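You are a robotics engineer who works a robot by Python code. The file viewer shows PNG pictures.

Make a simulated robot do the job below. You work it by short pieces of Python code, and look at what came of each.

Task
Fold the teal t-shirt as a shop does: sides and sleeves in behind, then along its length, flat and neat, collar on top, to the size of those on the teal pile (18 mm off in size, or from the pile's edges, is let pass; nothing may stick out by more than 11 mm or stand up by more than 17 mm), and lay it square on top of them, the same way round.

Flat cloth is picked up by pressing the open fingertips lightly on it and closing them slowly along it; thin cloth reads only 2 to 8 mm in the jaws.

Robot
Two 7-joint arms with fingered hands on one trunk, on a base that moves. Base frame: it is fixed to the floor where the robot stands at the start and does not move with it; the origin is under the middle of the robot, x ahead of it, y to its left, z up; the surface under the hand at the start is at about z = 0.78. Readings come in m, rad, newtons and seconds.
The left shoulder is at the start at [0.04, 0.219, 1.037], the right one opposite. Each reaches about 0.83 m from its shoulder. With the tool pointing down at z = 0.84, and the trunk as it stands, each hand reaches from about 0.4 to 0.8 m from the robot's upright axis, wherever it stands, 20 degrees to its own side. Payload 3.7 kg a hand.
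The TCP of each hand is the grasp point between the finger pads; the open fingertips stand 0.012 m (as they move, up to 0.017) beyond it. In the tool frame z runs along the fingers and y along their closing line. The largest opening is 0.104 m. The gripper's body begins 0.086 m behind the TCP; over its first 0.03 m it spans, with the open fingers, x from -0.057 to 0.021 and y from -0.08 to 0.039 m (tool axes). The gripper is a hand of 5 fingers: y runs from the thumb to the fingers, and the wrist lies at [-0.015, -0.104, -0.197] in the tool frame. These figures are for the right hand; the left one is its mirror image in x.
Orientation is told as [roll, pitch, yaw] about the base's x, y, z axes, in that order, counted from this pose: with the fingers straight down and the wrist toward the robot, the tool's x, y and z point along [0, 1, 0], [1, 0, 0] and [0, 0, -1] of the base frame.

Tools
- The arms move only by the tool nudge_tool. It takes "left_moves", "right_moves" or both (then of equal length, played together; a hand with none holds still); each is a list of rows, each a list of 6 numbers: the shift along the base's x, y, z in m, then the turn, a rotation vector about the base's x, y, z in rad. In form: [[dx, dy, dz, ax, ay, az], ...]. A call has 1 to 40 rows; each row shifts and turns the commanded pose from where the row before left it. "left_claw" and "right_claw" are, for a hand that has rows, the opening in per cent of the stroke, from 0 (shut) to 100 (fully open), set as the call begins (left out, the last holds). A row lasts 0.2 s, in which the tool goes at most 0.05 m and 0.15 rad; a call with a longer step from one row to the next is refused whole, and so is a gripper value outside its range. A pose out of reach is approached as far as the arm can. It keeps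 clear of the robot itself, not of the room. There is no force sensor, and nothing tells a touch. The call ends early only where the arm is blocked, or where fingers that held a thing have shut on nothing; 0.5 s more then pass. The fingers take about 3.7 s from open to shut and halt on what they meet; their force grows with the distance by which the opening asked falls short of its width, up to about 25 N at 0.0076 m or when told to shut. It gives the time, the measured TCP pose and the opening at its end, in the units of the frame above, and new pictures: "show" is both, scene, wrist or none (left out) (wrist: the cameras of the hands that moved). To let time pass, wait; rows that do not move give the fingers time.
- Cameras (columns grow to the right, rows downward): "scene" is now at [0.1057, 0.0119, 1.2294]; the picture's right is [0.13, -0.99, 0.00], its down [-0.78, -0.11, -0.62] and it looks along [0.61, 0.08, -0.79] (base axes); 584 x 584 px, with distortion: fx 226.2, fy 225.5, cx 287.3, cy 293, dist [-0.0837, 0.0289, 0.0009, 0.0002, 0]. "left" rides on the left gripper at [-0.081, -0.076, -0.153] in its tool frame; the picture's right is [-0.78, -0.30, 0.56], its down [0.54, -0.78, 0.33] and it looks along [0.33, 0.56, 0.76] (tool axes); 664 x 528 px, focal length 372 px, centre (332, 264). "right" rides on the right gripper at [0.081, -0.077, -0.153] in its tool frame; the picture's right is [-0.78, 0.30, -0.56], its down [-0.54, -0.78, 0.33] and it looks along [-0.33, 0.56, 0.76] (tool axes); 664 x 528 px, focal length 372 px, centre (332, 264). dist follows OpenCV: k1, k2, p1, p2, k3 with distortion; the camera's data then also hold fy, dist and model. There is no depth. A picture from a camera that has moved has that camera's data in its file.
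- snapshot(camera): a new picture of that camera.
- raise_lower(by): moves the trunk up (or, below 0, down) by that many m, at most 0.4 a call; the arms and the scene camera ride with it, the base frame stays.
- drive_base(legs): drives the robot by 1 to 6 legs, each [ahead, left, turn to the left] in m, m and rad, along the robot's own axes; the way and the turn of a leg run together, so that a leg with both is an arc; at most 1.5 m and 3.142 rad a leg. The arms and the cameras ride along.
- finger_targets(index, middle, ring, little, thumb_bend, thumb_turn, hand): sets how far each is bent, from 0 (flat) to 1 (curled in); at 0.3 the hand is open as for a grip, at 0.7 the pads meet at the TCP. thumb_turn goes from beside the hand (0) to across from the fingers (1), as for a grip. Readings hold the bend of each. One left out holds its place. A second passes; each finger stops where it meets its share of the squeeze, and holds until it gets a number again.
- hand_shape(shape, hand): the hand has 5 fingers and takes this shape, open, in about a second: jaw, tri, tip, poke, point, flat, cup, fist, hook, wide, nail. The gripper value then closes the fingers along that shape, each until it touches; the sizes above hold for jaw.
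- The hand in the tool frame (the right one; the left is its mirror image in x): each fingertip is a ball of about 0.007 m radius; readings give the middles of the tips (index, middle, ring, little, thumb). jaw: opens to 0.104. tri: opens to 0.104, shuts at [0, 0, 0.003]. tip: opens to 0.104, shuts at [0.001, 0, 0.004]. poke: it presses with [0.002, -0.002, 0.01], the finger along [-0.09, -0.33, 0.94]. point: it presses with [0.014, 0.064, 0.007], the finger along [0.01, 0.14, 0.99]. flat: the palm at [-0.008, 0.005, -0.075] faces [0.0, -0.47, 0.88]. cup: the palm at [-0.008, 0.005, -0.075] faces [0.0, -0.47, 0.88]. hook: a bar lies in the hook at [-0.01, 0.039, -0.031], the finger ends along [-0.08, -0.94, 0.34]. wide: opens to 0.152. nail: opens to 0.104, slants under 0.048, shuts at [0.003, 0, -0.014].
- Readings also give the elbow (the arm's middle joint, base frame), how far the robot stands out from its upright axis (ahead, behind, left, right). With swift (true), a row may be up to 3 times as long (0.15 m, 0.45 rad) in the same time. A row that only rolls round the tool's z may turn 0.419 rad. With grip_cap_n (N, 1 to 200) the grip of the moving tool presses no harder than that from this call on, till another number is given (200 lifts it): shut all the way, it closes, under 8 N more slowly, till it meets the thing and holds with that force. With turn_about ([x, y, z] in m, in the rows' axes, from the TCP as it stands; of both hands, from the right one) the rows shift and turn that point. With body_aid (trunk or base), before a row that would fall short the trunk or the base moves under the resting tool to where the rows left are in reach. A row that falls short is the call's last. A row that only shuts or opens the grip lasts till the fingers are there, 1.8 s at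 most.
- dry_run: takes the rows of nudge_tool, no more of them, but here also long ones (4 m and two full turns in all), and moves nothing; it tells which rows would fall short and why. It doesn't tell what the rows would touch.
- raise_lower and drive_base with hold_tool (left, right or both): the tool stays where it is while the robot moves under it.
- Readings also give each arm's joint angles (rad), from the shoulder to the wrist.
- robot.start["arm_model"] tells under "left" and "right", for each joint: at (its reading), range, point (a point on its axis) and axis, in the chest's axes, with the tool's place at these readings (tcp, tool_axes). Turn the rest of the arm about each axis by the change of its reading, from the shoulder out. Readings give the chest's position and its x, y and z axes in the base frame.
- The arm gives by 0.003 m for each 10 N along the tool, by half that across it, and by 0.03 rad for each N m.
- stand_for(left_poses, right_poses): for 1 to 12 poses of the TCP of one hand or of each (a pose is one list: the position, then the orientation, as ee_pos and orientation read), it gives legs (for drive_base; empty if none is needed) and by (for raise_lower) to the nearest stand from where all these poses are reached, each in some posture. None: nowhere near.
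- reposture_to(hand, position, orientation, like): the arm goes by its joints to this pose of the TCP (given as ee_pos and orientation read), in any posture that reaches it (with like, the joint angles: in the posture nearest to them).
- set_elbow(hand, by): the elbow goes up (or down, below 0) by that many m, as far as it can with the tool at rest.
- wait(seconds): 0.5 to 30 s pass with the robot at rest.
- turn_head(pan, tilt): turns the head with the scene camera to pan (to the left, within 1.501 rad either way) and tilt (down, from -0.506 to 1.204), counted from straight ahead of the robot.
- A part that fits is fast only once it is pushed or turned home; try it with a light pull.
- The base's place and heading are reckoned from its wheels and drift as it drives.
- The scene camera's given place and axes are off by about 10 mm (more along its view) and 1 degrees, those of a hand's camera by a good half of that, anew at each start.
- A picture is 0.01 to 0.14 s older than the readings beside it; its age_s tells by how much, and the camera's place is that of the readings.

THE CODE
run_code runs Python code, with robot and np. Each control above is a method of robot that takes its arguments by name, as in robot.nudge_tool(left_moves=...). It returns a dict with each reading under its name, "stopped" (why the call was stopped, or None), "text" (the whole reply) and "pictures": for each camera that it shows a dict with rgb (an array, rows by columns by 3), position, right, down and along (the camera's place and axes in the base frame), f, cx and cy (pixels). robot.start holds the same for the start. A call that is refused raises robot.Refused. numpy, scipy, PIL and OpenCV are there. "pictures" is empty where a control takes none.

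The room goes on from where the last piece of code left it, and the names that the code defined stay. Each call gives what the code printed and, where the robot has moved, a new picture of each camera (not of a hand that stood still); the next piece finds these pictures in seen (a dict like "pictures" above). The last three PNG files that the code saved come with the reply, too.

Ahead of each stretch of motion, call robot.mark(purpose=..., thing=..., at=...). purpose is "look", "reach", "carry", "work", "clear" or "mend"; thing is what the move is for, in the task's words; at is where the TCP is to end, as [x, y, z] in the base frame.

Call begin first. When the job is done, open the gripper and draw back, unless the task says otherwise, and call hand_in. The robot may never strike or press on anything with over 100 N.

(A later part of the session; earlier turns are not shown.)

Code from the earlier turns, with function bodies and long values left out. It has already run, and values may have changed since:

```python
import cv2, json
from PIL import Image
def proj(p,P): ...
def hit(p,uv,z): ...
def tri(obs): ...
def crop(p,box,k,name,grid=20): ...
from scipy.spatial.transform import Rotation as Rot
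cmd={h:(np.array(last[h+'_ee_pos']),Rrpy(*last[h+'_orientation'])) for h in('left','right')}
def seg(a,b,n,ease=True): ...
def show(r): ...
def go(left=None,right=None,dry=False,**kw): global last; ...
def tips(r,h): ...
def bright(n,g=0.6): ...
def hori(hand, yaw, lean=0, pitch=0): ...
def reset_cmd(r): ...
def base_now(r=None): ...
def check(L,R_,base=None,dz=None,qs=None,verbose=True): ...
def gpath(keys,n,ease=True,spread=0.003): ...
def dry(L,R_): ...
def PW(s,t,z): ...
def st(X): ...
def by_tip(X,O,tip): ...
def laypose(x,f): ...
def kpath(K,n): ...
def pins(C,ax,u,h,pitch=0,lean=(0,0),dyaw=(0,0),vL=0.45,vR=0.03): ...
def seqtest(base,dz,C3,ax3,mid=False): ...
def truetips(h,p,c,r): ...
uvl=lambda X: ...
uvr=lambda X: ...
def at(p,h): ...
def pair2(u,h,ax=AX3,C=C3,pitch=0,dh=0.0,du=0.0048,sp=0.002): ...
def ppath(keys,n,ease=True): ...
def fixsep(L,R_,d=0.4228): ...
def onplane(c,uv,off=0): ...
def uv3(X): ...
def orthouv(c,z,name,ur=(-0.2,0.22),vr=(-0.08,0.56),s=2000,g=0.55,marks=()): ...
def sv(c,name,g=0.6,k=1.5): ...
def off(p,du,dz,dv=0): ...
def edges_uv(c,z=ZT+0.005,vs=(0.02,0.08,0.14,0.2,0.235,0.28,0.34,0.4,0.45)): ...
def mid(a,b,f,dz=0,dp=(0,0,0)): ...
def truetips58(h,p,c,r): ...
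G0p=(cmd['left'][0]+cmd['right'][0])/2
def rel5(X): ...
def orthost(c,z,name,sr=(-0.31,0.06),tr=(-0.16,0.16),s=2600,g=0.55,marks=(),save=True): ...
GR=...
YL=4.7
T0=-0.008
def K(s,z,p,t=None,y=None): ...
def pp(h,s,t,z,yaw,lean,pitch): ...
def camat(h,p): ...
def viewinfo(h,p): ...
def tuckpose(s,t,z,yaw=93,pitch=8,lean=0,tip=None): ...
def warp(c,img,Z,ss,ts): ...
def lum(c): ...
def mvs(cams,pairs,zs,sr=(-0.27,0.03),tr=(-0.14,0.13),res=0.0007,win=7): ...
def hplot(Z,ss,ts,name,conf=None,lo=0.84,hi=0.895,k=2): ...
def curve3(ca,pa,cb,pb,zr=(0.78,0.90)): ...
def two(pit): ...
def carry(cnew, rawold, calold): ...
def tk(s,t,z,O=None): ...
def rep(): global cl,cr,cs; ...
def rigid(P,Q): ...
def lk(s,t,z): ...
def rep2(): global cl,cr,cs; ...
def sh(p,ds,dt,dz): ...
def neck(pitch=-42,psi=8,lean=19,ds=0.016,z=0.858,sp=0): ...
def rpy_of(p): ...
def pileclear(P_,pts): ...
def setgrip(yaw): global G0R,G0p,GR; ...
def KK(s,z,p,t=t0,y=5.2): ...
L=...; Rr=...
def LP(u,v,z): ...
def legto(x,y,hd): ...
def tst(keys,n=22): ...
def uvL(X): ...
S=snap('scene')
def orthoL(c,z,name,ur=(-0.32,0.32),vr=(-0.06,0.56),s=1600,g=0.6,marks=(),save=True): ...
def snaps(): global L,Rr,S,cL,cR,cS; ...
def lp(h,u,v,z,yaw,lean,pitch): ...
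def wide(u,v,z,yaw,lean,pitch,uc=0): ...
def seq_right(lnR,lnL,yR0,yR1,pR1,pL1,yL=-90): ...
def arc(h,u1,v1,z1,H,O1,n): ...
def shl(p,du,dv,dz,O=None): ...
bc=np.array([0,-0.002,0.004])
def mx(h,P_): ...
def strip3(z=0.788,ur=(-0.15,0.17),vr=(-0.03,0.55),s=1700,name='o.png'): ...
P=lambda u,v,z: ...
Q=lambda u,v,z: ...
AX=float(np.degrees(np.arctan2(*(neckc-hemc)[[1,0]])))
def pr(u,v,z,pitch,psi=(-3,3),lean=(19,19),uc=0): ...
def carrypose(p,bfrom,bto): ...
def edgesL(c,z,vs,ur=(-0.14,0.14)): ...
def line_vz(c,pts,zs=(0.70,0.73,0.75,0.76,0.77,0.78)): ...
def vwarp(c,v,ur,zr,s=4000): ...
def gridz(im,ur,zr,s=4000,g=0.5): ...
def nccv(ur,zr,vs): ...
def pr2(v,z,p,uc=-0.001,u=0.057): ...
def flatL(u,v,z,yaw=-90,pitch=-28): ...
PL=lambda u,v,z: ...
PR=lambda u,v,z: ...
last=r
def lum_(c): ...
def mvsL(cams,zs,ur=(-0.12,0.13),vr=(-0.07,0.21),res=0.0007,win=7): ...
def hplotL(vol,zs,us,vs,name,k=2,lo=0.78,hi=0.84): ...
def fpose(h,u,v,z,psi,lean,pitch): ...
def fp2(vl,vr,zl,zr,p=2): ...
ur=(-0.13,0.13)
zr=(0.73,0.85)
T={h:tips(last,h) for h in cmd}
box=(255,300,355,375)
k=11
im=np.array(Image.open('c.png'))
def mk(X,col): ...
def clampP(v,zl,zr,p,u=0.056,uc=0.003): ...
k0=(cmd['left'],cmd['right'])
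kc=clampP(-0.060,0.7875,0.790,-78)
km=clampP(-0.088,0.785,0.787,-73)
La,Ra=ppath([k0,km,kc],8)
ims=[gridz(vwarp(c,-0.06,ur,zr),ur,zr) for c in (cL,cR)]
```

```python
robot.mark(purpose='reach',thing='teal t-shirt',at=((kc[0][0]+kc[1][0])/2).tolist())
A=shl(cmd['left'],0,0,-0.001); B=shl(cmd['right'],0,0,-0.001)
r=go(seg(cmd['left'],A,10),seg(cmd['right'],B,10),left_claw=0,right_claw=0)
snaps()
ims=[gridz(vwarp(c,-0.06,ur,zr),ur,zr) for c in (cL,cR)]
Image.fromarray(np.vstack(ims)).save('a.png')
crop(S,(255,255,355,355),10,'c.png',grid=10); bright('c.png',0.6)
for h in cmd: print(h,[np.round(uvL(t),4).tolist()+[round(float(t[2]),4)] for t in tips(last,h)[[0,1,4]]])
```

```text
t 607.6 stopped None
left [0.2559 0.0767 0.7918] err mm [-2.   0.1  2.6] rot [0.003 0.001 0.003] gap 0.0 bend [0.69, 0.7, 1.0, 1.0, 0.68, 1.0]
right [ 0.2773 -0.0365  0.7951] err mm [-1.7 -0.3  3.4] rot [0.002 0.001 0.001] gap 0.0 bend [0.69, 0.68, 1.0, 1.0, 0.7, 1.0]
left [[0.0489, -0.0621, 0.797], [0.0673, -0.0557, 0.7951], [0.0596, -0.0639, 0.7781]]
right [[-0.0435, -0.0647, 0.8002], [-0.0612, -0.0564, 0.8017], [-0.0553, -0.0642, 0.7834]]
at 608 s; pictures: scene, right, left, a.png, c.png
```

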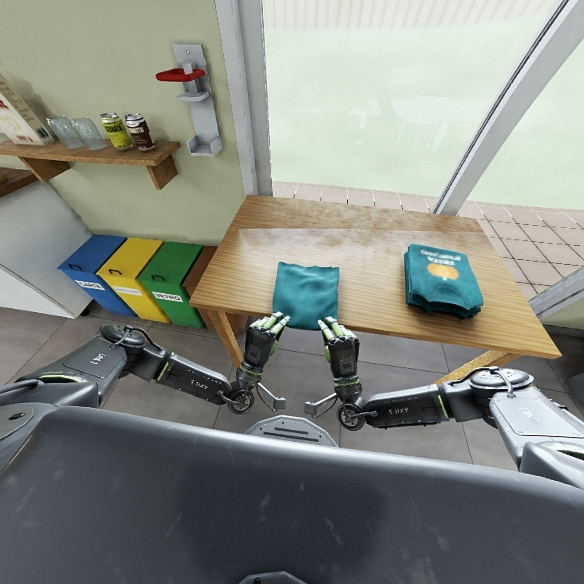

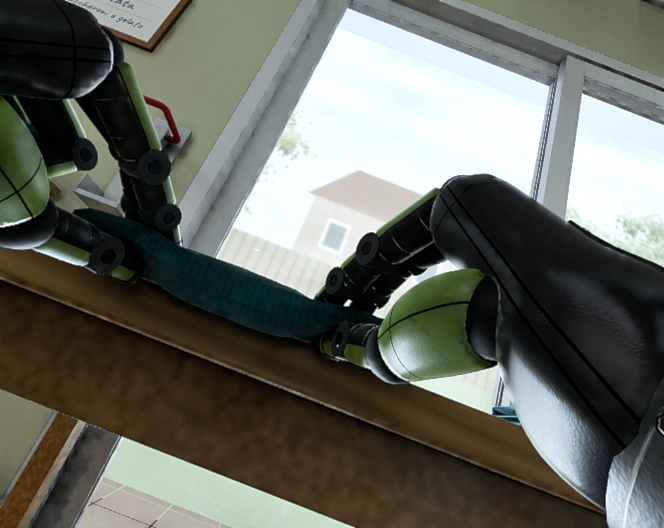

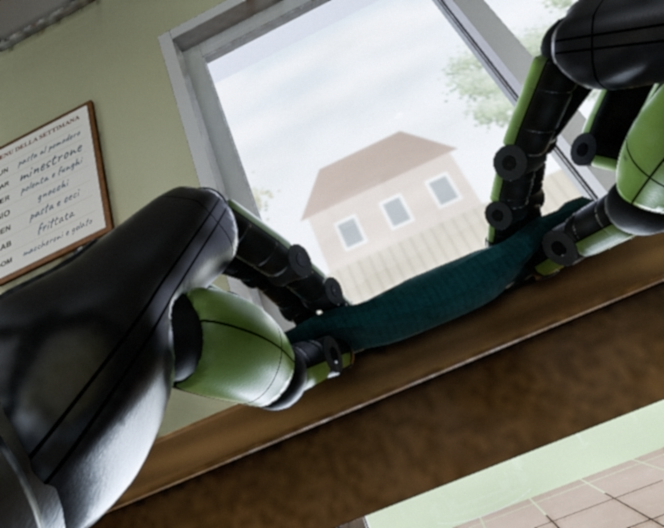

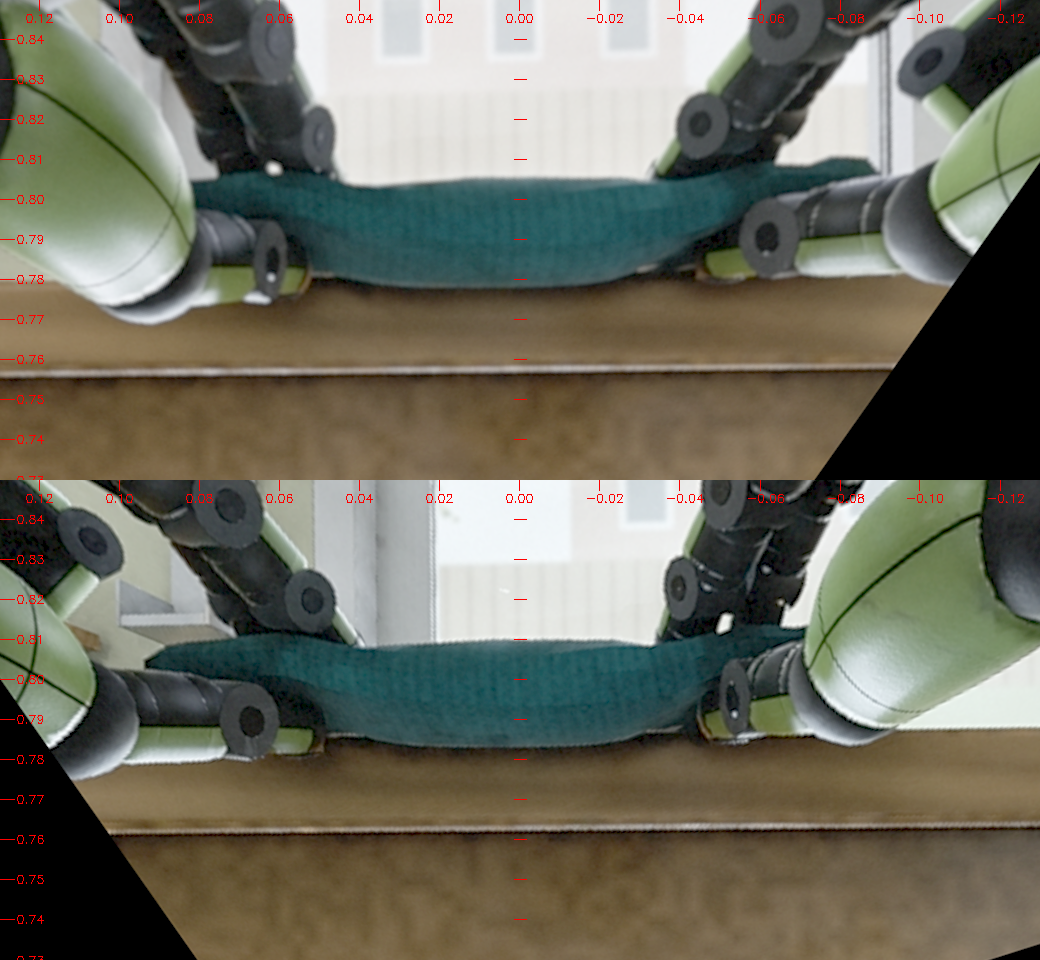

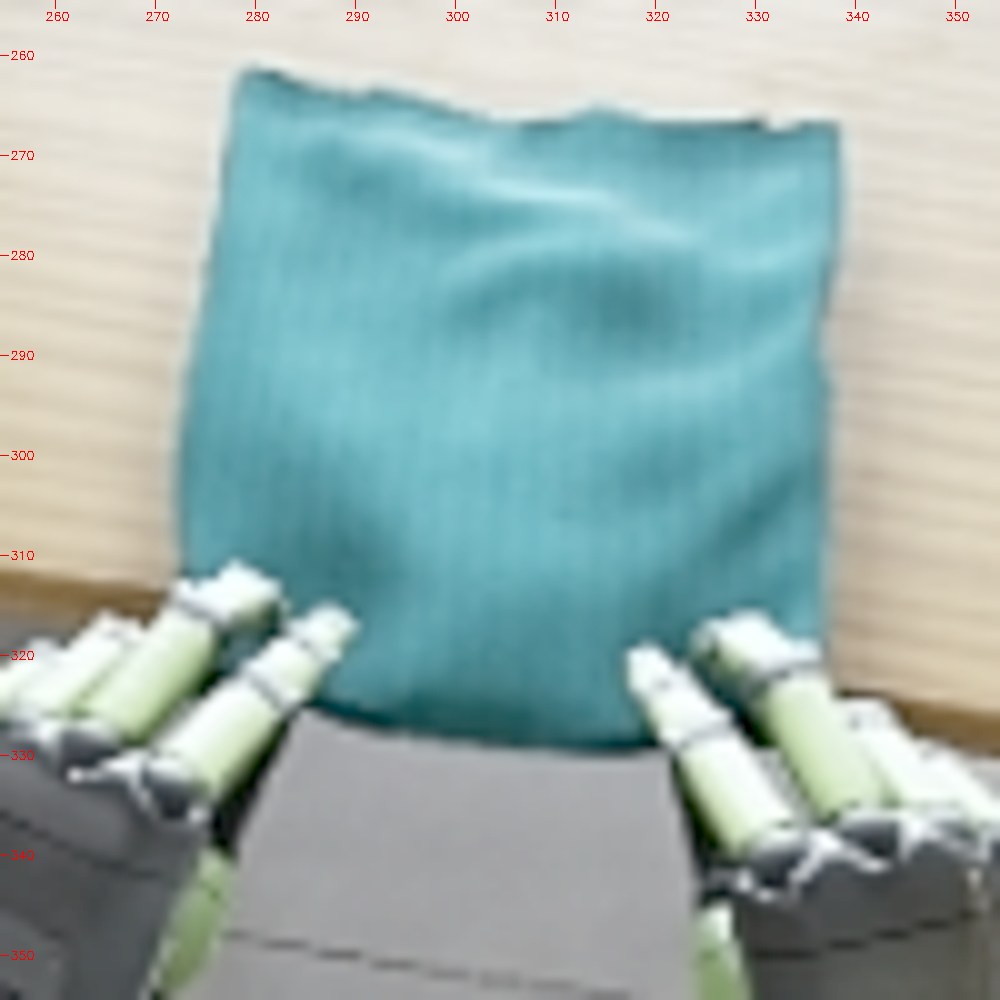

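```python
setgrip(AX); P0=-78.0
print(G0p,uvL(G0p),GR['left'][0],GR['right'][0], 'T0',T0,'YL',YL)
def KA(s,z,p,t=-0.007,y=4.7): return (PW(s,t,0)*[1,1,0]+[0,0,z],y,p-P0)
bnow,dz=base_now(); btgt=(0.065,-0.28,-3.0); print(bnow,dz)
lay=[KA(-0.283,1.085,22),KA(-0.281,1.035,23.5),KA(-0.262,1.013,24.5),KA(-0.21,1.005,27.5),KA(-0.14,0.975,31.5),KA(-0.08,0.927,35.5),KA(-0.042,0.888,38.5),KA(-0.013,0.874,39.5)]
Rz=Rot.from_euler('z',bnow[2]-btgt[2],degrees=True)
pe=Rz.apply(lay[0][0]-np.array([btgt[0],btgt[1],0]))+np.array([bnow[0],bnow[1],0]); ye=4.7+bnow[2]-btgt[2]
print(pe,uvL(pe),ye)
u0=uvL(G0p)[0]
lift=[(G0p,AX,0),(LP(u0,-0.062,0.83),AX,-66-P0),(LP(u0,-0.05,0.89),AX,-42-P0),(LP(u0,-0.035,0.96),AX,-15-P0),(LP(u0,-0.035,1.035),AX,5-P0),(LP(u0-0.025,-0.08,1.075),AX+3,15-P0),(pe,ye,22-P0)]
La,Ra=gpath(lift,36,spread=0.002)
print(mx('left',La),mx('right',Ra)); o,q=check(La,Ra); print(dry(La,Ra))
Ll,Rl=gpath(lay,24,spread=0.002); o,q2=check(Ll,Rl,base=btgt,dz=dz,qs=q)
```

```text
[0.26844893 0.02024082 0.79049497] [ 0.003      -0.06374828] [ 0.0005      0.05738342 -0.00125   ] [-0.0005     -0.05738342  0.00125   ] T0 -0.008 YL 4.7
(-0.1322, -0.0579, np.float64(10.828902327972559)) 0.08129999999999993
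[ 0.18704684 -0.06707883  1.085     ] [-0.06698852 -0.16045727] 18.52890232797256
(0.0165, 0.086) (0.0153, 0.086)
[(0, 0, 33), (0, 0, 33), (0, 0, 33), (0, 0, 33), (0, 0, 33), (0, 0, 33), (0, 0, 33), (0, 0, 33), (0, 0, 33), (0, 0, 33), (0, 0, 33), (0, 0, 33), (2, 0, 33), (2, 0, 33), (0, 0, 33), (0, 0, 33), (0, 0, 33), (0, 0, 33), (0, 0, 33), (0, 0, 33), (0, 0, 33), (0, 0, 33), (0, 0, 33), (0, 0, 33), (0, 0, 33), (0, 0, 33), (0, 0, 33), (0, 0, 33), (0, 0, 33), (0, 0, 33), (0, 0, 33), (0, 0, 33), (0, 0, 33), (0, 0, 33), (0, 0, 33), (0, 0, 33)]
every row is in reach
[(0, 0, 33), (0, 0, 33), (0, 0, 33), (0, 0, 33), (0, 0, 33), (0, 0, 33), (0, 0, 33), (0, 0, 33), (0, 0, 33), (0, 0, 33), (0, 0, 33), (0, 0, 33), (0, 0, 33), (0, 0, 33), (0, 0, 33), (0, 0, 33), (0, 0, 33), (0, 0, 33), (0, 0, 33), (0, 0, 33), (0, 0, 33), (0, 0, 33), (0, 0, 33), (0, 0, 33)]
at 608 s; pictures: scene
```

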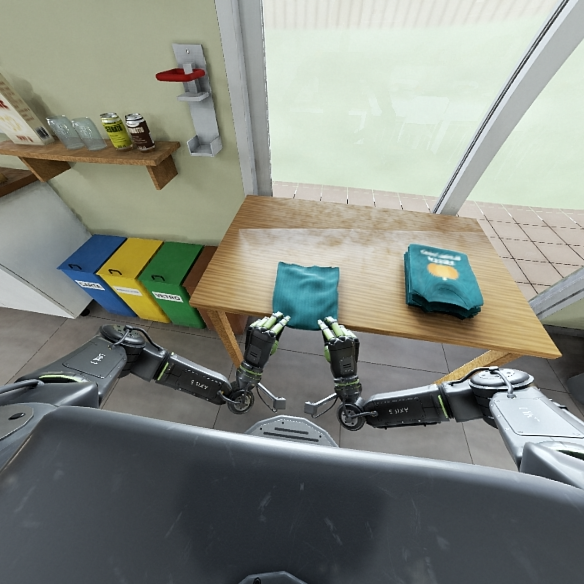

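```python
ZO={h:GR[h][0][2] for h in cmd}
GR={h:(GR[h][0]*np.array([0,1,0]),GR[h][1]) for h in cmd}
def gp2(keys,n,ease=True,spread=0.002):
    A,B=gpath(keys,n,ease,spread)
    return [(p[0]+[0,0,ZO['left']],p[1]) for p in A],[(p[0]+[0,0,ZO['right']],p[1]) for p in B]
lift=[(G0p,AX,0),(LP(u0,-0.061,0.83),AX,-66-P0),(LP(u0,-0.045,0.89),AX,-42-P0),(LP(u0,-0.022,0.96),AX,-15-P0),(LP(u0,-0.008,1.02),AX,3-P0),(LP(u0,-0.005,1.05),AX,8-P0)]
La,Ra=gp2(lift,26)
print(mx('left',La),mx('right',Ra)); t=dry(La,Ra); print(t)
assert 'every row is in reach' in t
S_before=S; cS_before=cS
robot.mark(purpose='carry',thing='teal t-shirt',at=lift[-1][0].tolist())
r=go(La,Ra)
snaps()
sv(L,'a.png'); sv(Rr,'b.png'); crop(S,(230,180,390,340),6,'c.png'); bright('c.png',0.6)
```

```text
(0.0124, 0.082) (0.0124, 0.082)
every row is in reach
t 613.4 stopped None
left [0.313  0.089  1.0506] err mm [-1.8  0.1  1.8] rot [ 0.003  0.001 -0.002] gap 0.0 bend [0.7, 0.71, 1.0, 1.0, 0.69, 1.0]
right [ 0.3358 -0.0258  1.0544] err mm [-1.6 -0.1  3.1] rot [-0.001  0.003  0.001] gap 0.0 bend [0.7, 0.7, 1.0, 1.0, 0.7, 1.0]
Traceback (most recent call last):
  File "code311", line 14, in <module>
    snaps()
    ~~~~~^^
  File "code229", line 13, in snaps
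    S=snap('scene');L=snap('left');Rr=snap('right'); cS=cal(S,'scene'); cL=cal(L,'left'); cR=cal(Rr,'right')
                                                        ~~~^^^^^^^^^^^
  File "code53", line 4, in cal
    B0=np.array([P0[k][a] for a in('right','down','along')]).T; B=np.array([p[a] for a in('right','down','along')]).T
                 ~~^^^
TypeError: 'float' object is not subscriptable
at 614 s; pictures: scene, right, left
```

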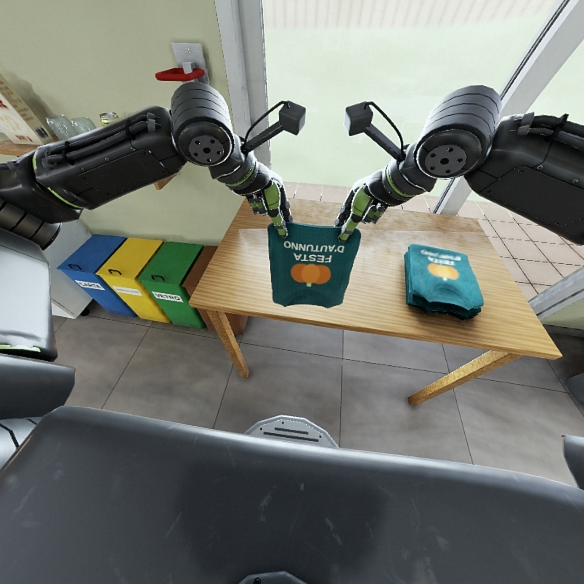

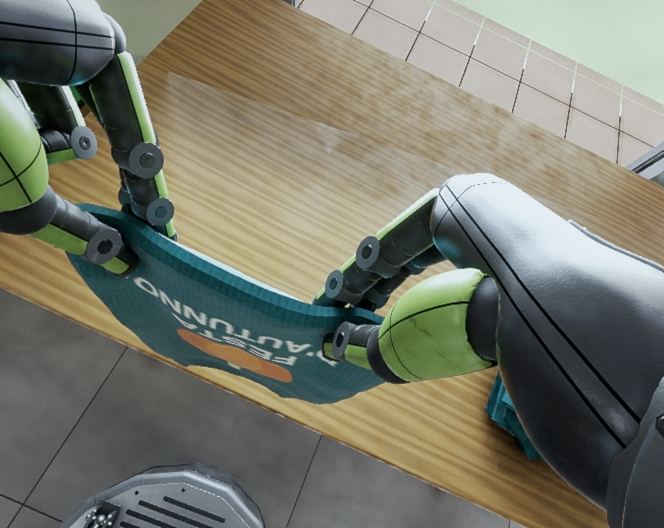

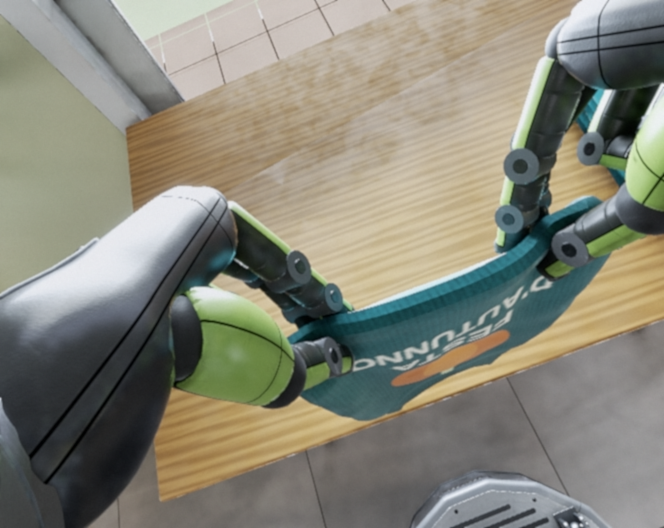

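```python
import linecache,re
PIT0=-78.0
def KA(s,z,p,t=-0.007,y=4.7): return (PW(s,t,0)*[1,1,0]+[0,0,z],y,p-PIT0)
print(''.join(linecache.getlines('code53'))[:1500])
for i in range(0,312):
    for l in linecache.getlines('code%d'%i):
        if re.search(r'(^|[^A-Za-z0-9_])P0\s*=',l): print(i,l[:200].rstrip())
```

```text
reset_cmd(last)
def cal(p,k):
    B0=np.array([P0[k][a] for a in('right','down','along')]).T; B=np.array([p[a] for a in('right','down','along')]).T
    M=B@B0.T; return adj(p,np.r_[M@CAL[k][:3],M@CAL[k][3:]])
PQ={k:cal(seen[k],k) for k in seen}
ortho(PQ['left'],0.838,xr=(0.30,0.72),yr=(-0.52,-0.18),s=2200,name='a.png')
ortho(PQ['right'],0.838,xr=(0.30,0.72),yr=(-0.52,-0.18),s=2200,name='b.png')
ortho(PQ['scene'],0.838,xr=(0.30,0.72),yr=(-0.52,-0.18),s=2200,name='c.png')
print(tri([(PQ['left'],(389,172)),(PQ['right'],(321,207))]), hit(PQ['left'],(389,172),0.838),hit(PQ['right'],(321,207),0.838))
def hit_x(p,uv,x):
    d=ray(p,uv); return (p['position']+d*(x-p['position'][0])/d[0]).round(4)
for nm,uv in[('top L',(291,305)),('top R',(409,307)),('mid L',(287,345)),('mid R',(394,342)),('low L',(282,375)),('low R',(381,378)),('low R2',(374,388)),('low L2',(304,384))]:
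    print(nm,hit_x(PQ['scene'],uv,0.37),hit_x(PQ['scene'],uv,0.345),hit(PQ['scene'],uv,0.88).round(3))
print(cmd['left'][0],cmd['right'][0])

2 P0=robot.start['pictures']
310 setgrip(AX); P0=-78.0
at 614 s; pictures: none, as the robot has not moved
```

```python
P0=robot.start['pictures']
snaps()
ur=(-0.14,0.14); zr=(0.79,1.09)
im=gridz(vwarp(cS,0.0,ur,zr,s=3000),ur,zr,s=3000,g=0.6); Image.fromarray(im).save('a.png')
crop(S,(250,200,380,320),8,'c.png'); bright('c.png',0.6)
Image.fromarray(np.hstack([orthost(c,0.843,'',save=False,s=2200) for c in (cS_before,cS)])).save('b.png')
```

```text
at 615 s; pictures: a.png, c.png, b.png
```

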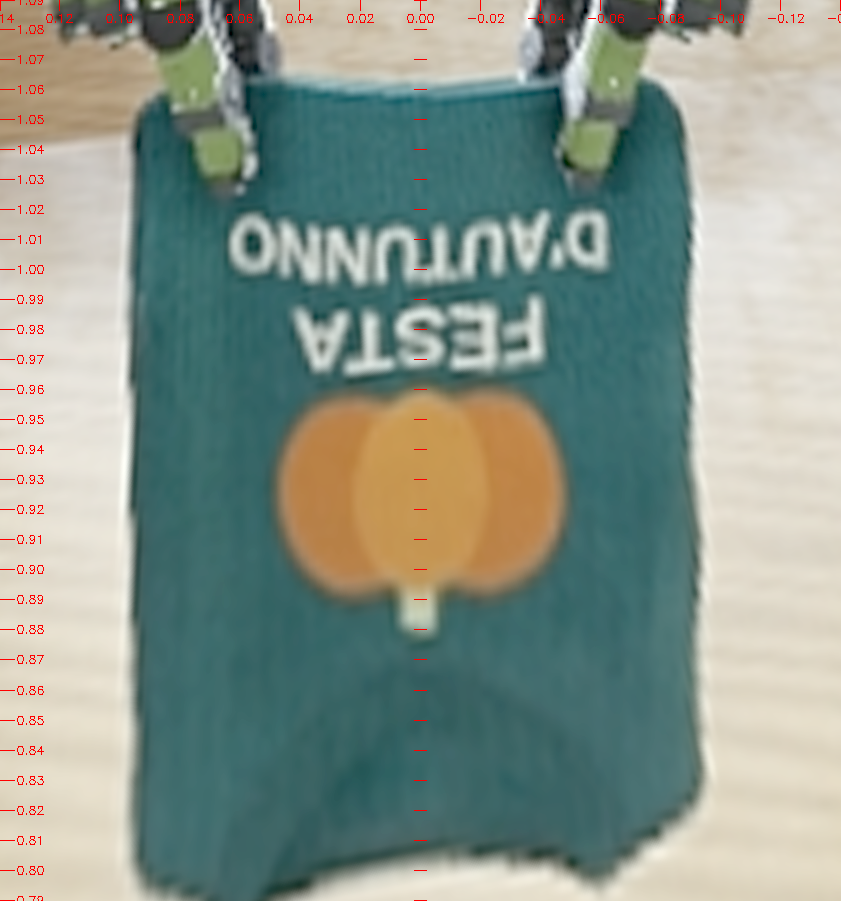

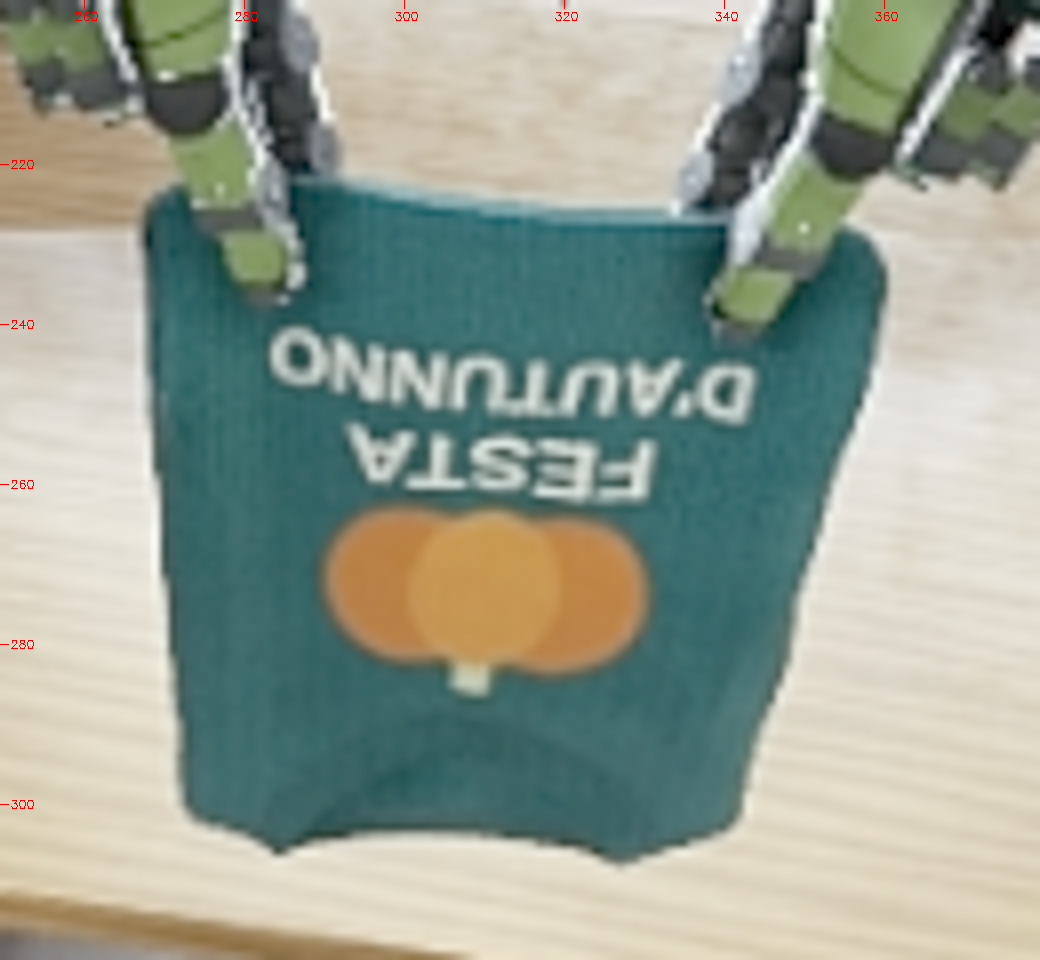

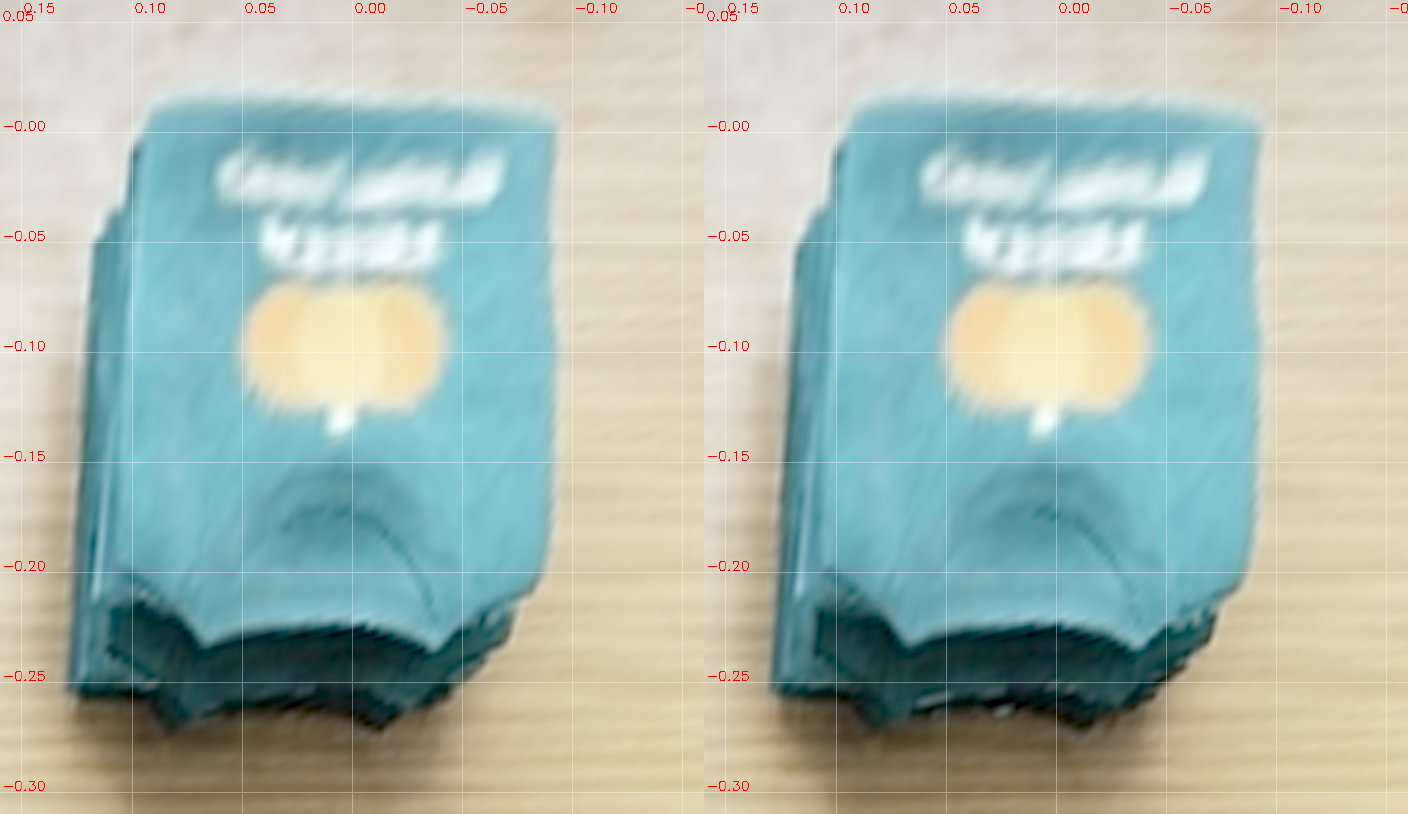

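```python
crop(L,(280,180,640,440),4,'a.png'); bright('a.png',0.7)
crop(Rr,(50,190,410,420),4,'b.png'); bright('b.png',0.7)
print([(np.round(uvL(c['position']),4),round(float(c['position'][2]),4)) for c in (cS,cL,cR)])
for h in cmd: print(h,[np.round(uvL(t),4).tolist()+[round(float(t[2]),4)] for t in tips(last,h)[[0,1,4]]])
```

```text
[(array([ 0.0093, -0.3719]), 1.3177), (array([ 0.0372, -0.0582]), 1.2318), (array([-0.0283, -0.056 ]), 1.2325)]
left [[0.0512, -0.0045, 1.0498], [0.0687, -0.0054, 1.0438], [0.0618, -0.0222, 1.0483]]
right [[-0.0447, -0.0033, 1.0539], [-0.0618, -0.0006, 1.0466], [-0.0571, -0.0181, 1.052]]
at 615 s; pictures: a.png, b.png
```

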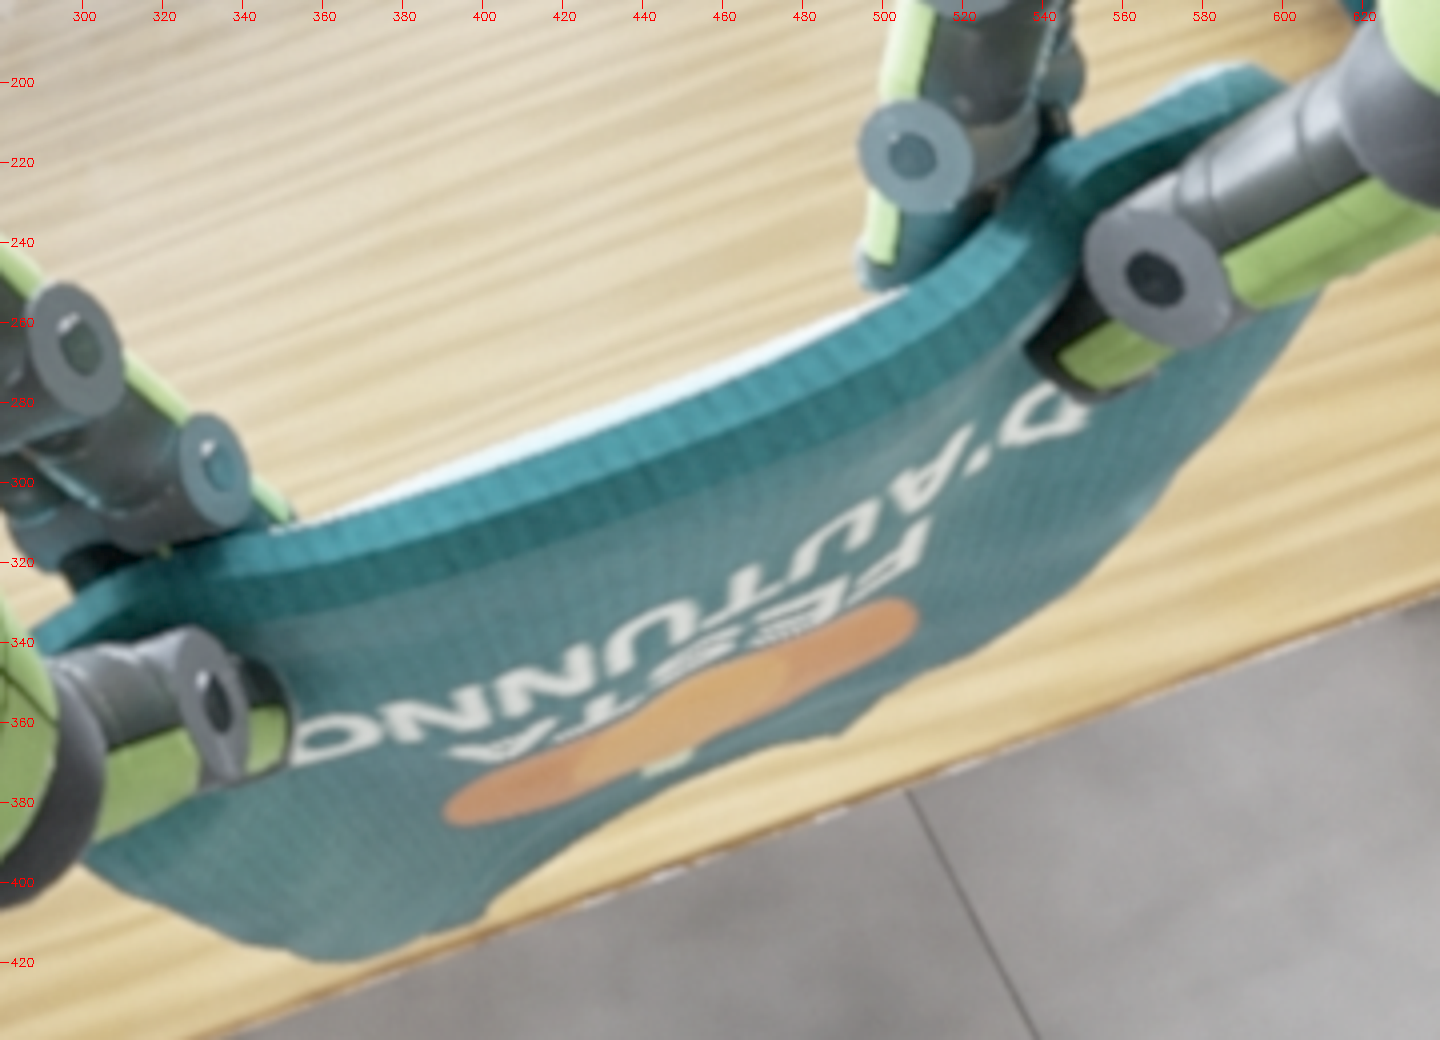

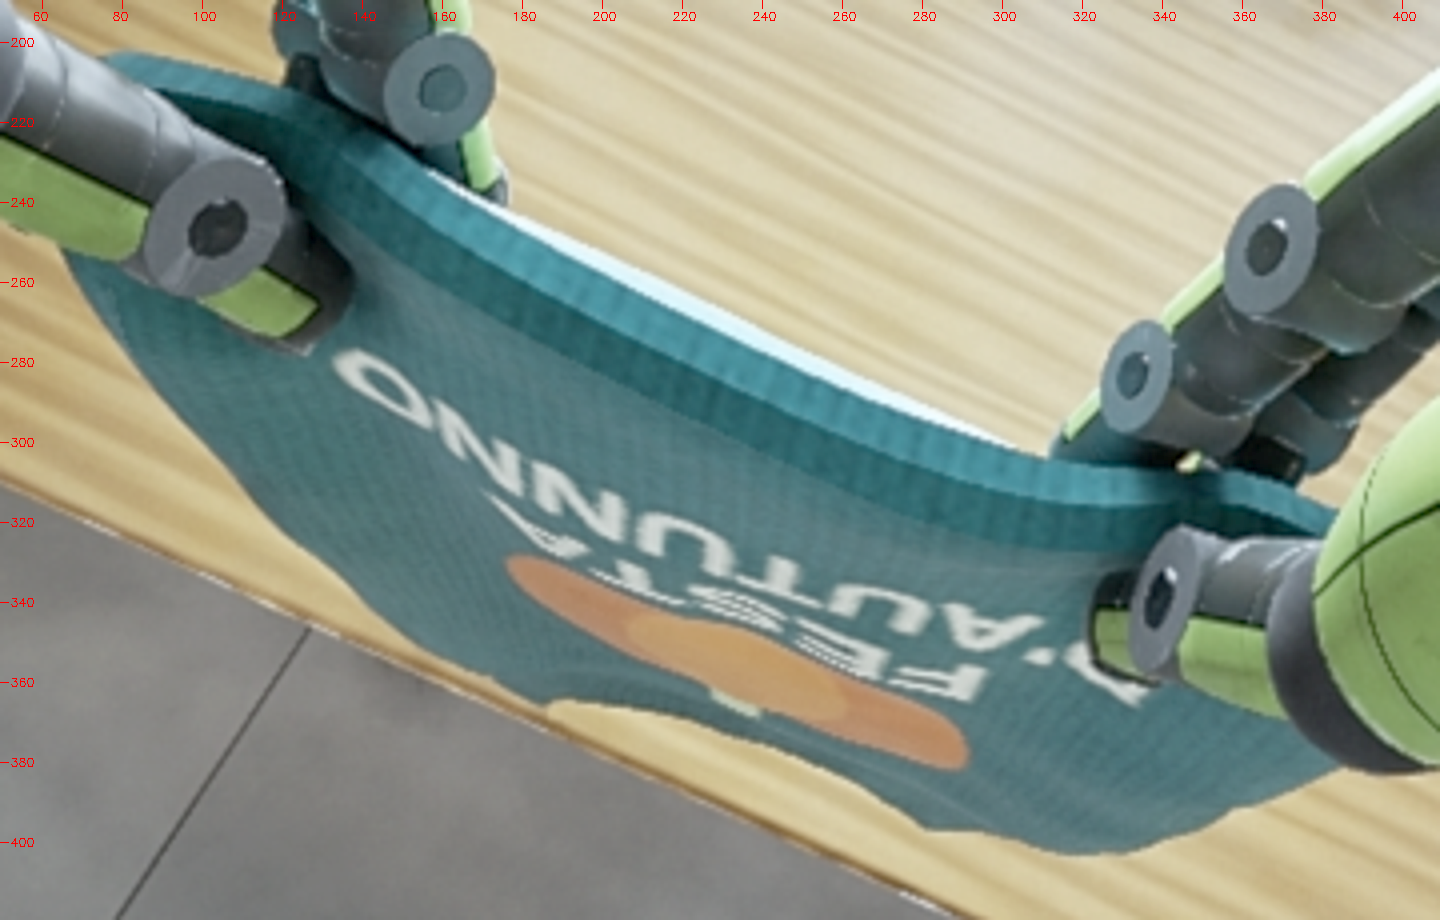

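```python
F={'neckL':((284.4,306),(400.5,408.5),(185.5,366)),'neckR':((327,307.3),(489,363),(280.5,396.5)),'stem':((308,286),(446,371.5),(233,366)),
'pumpL':((289.7,271.5),(390,382),(176,330.5)),'pumpR':((330.5,273.5),(508.5,334),(291.5,378)),'Tfoot':((317,243.5),(468,322),(245,322)),
'thumbL_joint':(None,(333,355),(103.5,246)),'thumbR_joint':(None,(567.5,249),(339,339))}
for n,f in F.items():
    X,e=tri([(c,uv) for c,uv in zip((cS,cL,cR),f) if uv is not None]); X2,e2=tri([(cL,f[1]),(cR,f[2])])
    print(n,np.round(uvL(X),4),round(X[2],4),np.round(e,4),'| hands only',np.round(uvL(X2),4),round(X2[2],4))
# fold top: scene ray of the top edge against the hand rays of the ridge line
pb=[(360,314),(400,303),(440,290),(480,273),(510,257)]
D=np.concatenate([np.linspace(a,b,40) for a,b in zip(np.array(pb[:-1],float),np.array(pb[1:],float))])
for uv in [(300,224.5),(314,226.3),(328,227)]:
    zz=np.arange(1.0,1.12,0.0003); Xs=np.array([hit(cS,uv,z) for z in zz]); d=np.linalg.norm(proj(cL,Xs)[:,None]-D[None],axis=-1).min(1); i=d.argmin(); print(np.round(uvL(Xs[i]),4),round(Xs[i][2],4),d[i].round(1))
```

```text
neckL [ 0.0517 -0.0356] 0.8317 [0.0046 0.0055 0.004 ] | hands only [ 0.0466 -0.0367] 0.8568
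neckR [-0.0502 -0.0281] 0.8363 [0.0038 0.0029 0.0043] | hands only [-0.0464 -0.0291] 0.8507
stem [ 0.0012 -0.0266] 0.9117 [0.0005 0.0035 0.0036] | hands only [ 0.001  -0.0272] 0.9188
pumpL [ 0.0453 -0.0227] 0.9503 [0.0008 0.0034 0.0035] | hands only [ 0.0438 -0.0235] 0.9578
pumpR [-0.0438 -0.0237] 0.9581 [0.0001 0.0031 0.0032] | hands only [-0.0434 -0.0239] 0.9605
Tfoot [-0.0062 -0.0178] 1.033 [0.0007 0.0047 0.0051] | hands only [-0.006 -0.019] 1.0401
thumbL_joint [ 0.0599 -0.0168] 1.069 [0.0033 0.0033] | hands only [ 0.0599 -0.0168] 1.069
thumbR_joint [-0.0505 -0.0145] 1.0712 [0.0023 0.0023] | hands only [-0.0505 -0.0145] 1.0712
[ 0.0303 -0.0084] 1.066 0.6
[ 0.0039 -0.0106] 1.0663 0.5
[-0.0221 -0.01  ] 1.0672 0.1
at 615 s; pictures: none, as the robot has not moved
```

```python
k_now=lift[-1]
car=[k_now,(LP(u0-0.02,-0.06,1.075),AX+2.5,14-PIT0),(pe,ye,22-PIT0)]
La,Ra=gp2(car,14)
print(mx('left',La),mx('right',Ra)); t=dry(La,Ra); print(t)
assert 'every row is in reach' in t
robot.mark(purpose='carry',thing='teal t-shirt',at=lay[0][0].tolist())
r=go(La,Ra)
leg=legto(*btgt); print(leg)
before={h:cmd[h] for h in cmd}; b0=base_now()[0]
r=robot.drive_base(legs=[leg]); last=r; print(r['stopped'],r['robot x, y, heading'],r['chest position'])
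reset_cmd(r); show(r)
snaps()
Image.fromarray(np.hstack([orthost(c,0.843,'',save=False,s=1700) for c in (cS,cL,cR)])).save('o.png')
```

```text
(0.016, 0.025) (0.0148, 0.025)
every row is in reach
t 618.7 stopped None
left [ 0.1672 -0.0129  1.0859] err mm [-1.3 -1.2  2.2] rot [ 0.001 -0.001  0.002] gap 0.0 bend [0.7, 0.71, 1.0, 1.0, 0.69, 1.0]
right [ 0.2043 -0.122   1.0894] err mm [-1.3  0.4  3.1] rot [ 0.005 -0.    -0.003] gap 0.0 bend [0.7, 0.7, 1.0, 1.0, 0.7, 1.0]
[0.17739155578438015, -0.2357008319347812, -0.2413598775598299]
None [0.0586, -0.2806, -0.057] [0.0622, -0.2796, 1.1176]
t 621.3 stopped None
left [ 0.3614 -0.3086  1.0854] err mm [-1.3 -0.6  1. ] rot [0. 0. 0.] gap 0.0 bend [0.7, 0.71, 1.0, 1.0, 0.69, 1.0]
right [ 0.3696 -0.4238  1.0891] err mm [-1.3 -0.6  1. ] rot [0. 0. 0.] gap 0.0 bend [0.7, 0.7, 1.0, 1.0, 0.7, 1.0]
at 622 s; pictures: scene, right, left, o.png
```

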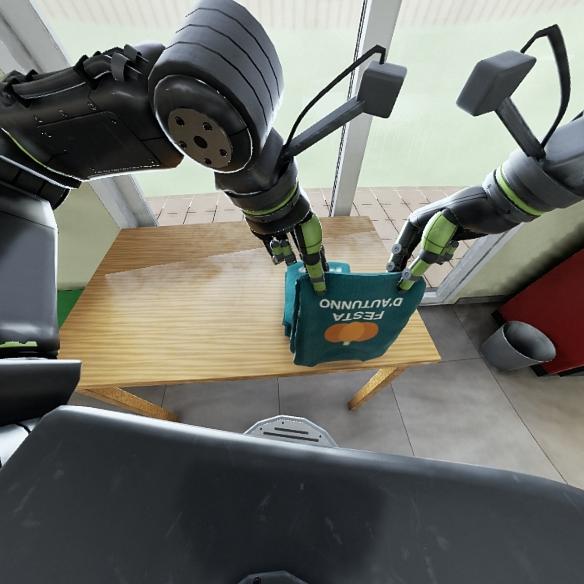

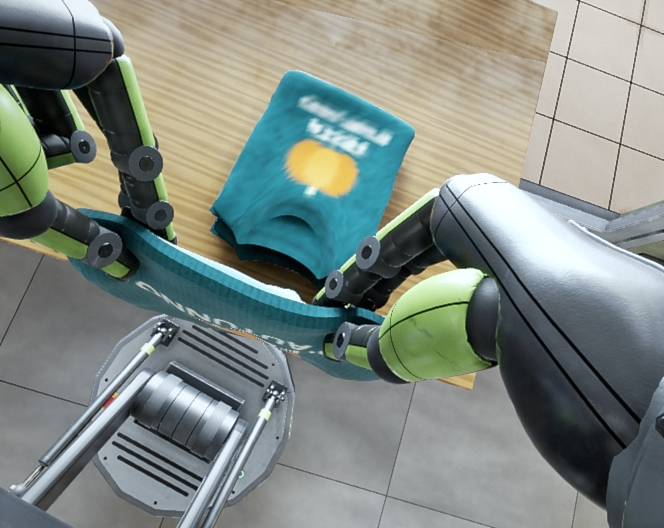

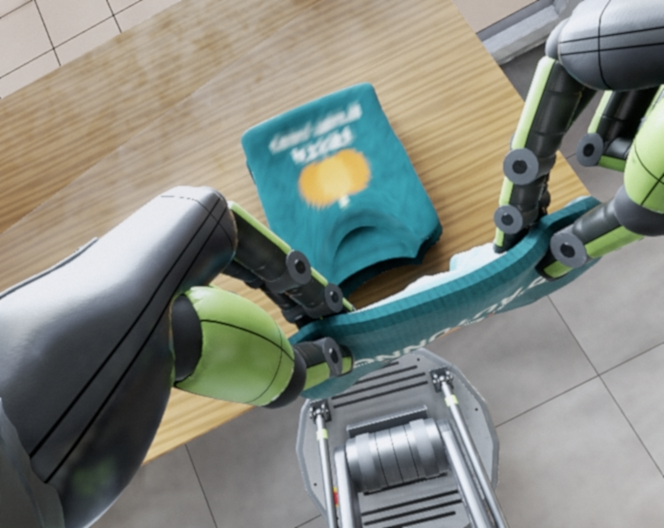

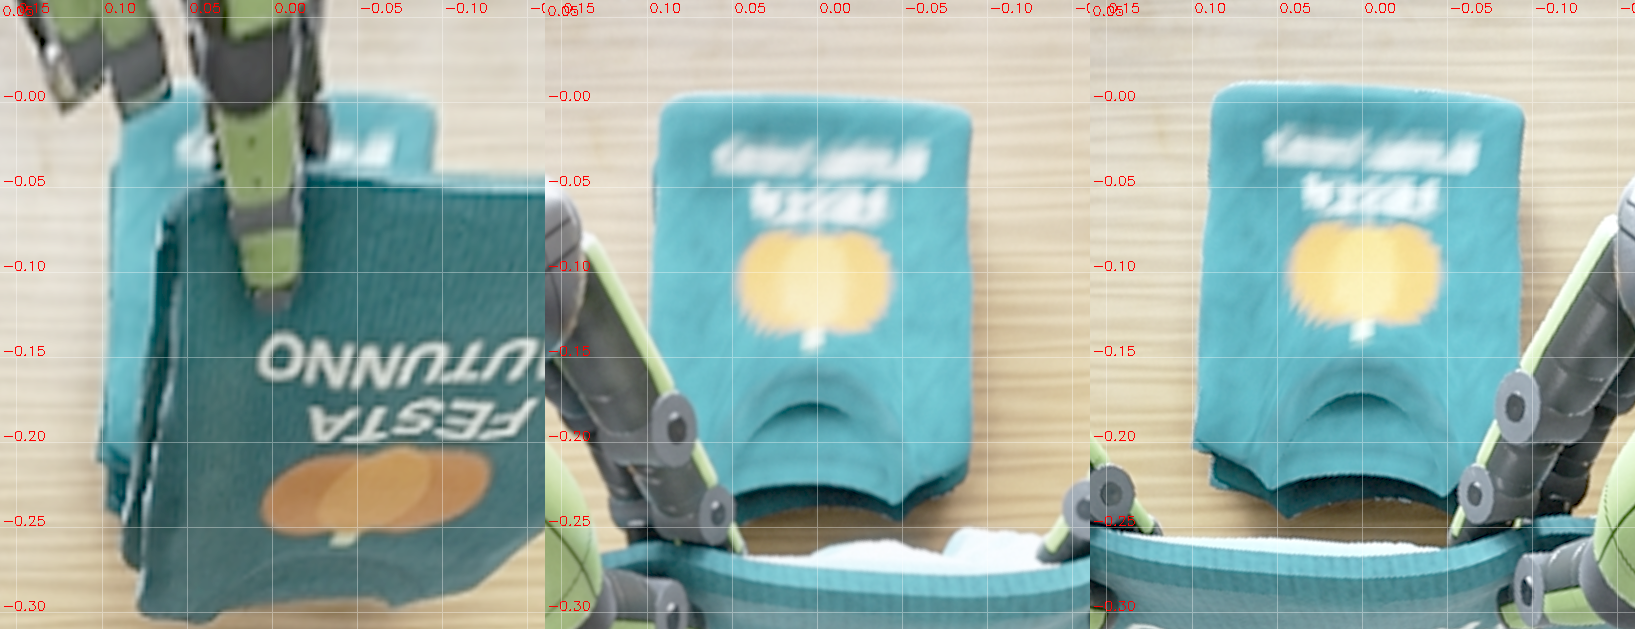

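```python
Image.fromarray(np.hstack([orthost(c,0.843,'',save=False,s=2600,sr=(-0.31,0.04),tr=(-0.14,0.14)) for c in (cL,cR)])).save('o.png')
crop(S,(270,245,440,380),7,'c.png'); bright('c.png',0.55)
crop(L,(330,200,560,380),5,'a.png'); bright('a.png',0.7)
def edgesP(c,z,ss,tr=(-0.125,0.125)):
    out=[]
    for s in ss:
        ts=np.arange(tr[0],tr[1],0.0004); P=np.array([PW(s,t,0)*[1,1,0]+[0,0,z] for t in ts]); q=proj(c,P).astype(np.float32)
        px=cv2.remap(np.ascontiguousarray(c['rgb']),q[None,:,0],q[None,:,1],cv2.INTER_LINEAR)[0].astype(float)
        t=((px[:,2]-px[:,0])>4)&((px[:,1]-px[:,0])>10)
        if t.any(): i=np.where(t)[0]; out.append((round(s,3),round(float(ts[i[-1]]),4),round(float(ts[i[0]]),4),round(float(ts[i[-1]]+ts[i[0]])/2,4)))
    return out
for c in (cL,cR): print(edgesP(c,0.838,[-0.02,-0.05,-0.08,-0.11,-0.14,-0.17,-0.2]))
print([(np.round(st(c['position']),3),round(float(c['position'][2]),3)) for c in (cS,cL,cR)])
print({h:np.round(st(cmd[h][0]),4) for h in cmd})
```

```text
[(-0.02, 0.0954, -0.0918, 0.0018), (-0.05, 0.0978, -0.0902, 0.0038), (-0.08, 0.0986, -0.0906, 0.004), (-0.11, 0.0998, -0.093, 0.0034), (-0.14, 0.0978, -0.0922, 0.0028), (-0.17, 0.0874, -0.0926, -0.0026), (-0.2, 0.0746, -0.0918, -0.0086)]
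[(-0.02, 0.0918, -0.095, -0.0016), (-0.05, 0.0926, -0.0934, -0.0004), (-0.08, 0.0962, -0.0934, 0.0014), (-0.11, 0.0974, -0.0942, 0.0016), (-0.14, 0.099, -0.0934, 0.0028), (-0.17, 0.099, -0.105, -0.003), (-0.2, 0.1018, -0.099, 0.0014)]
[(array([-0.489,  0.099]), 1.317), (array([-0.297,  0.028]), 1.274), (array([-0.297, -0.037]), 1.275)]
{'left': array([-0.2879,  0.0509]), 'right': array([-0.2901, -0.0646])}
at 622 s; pictures: o.png, c.png, a.png
```

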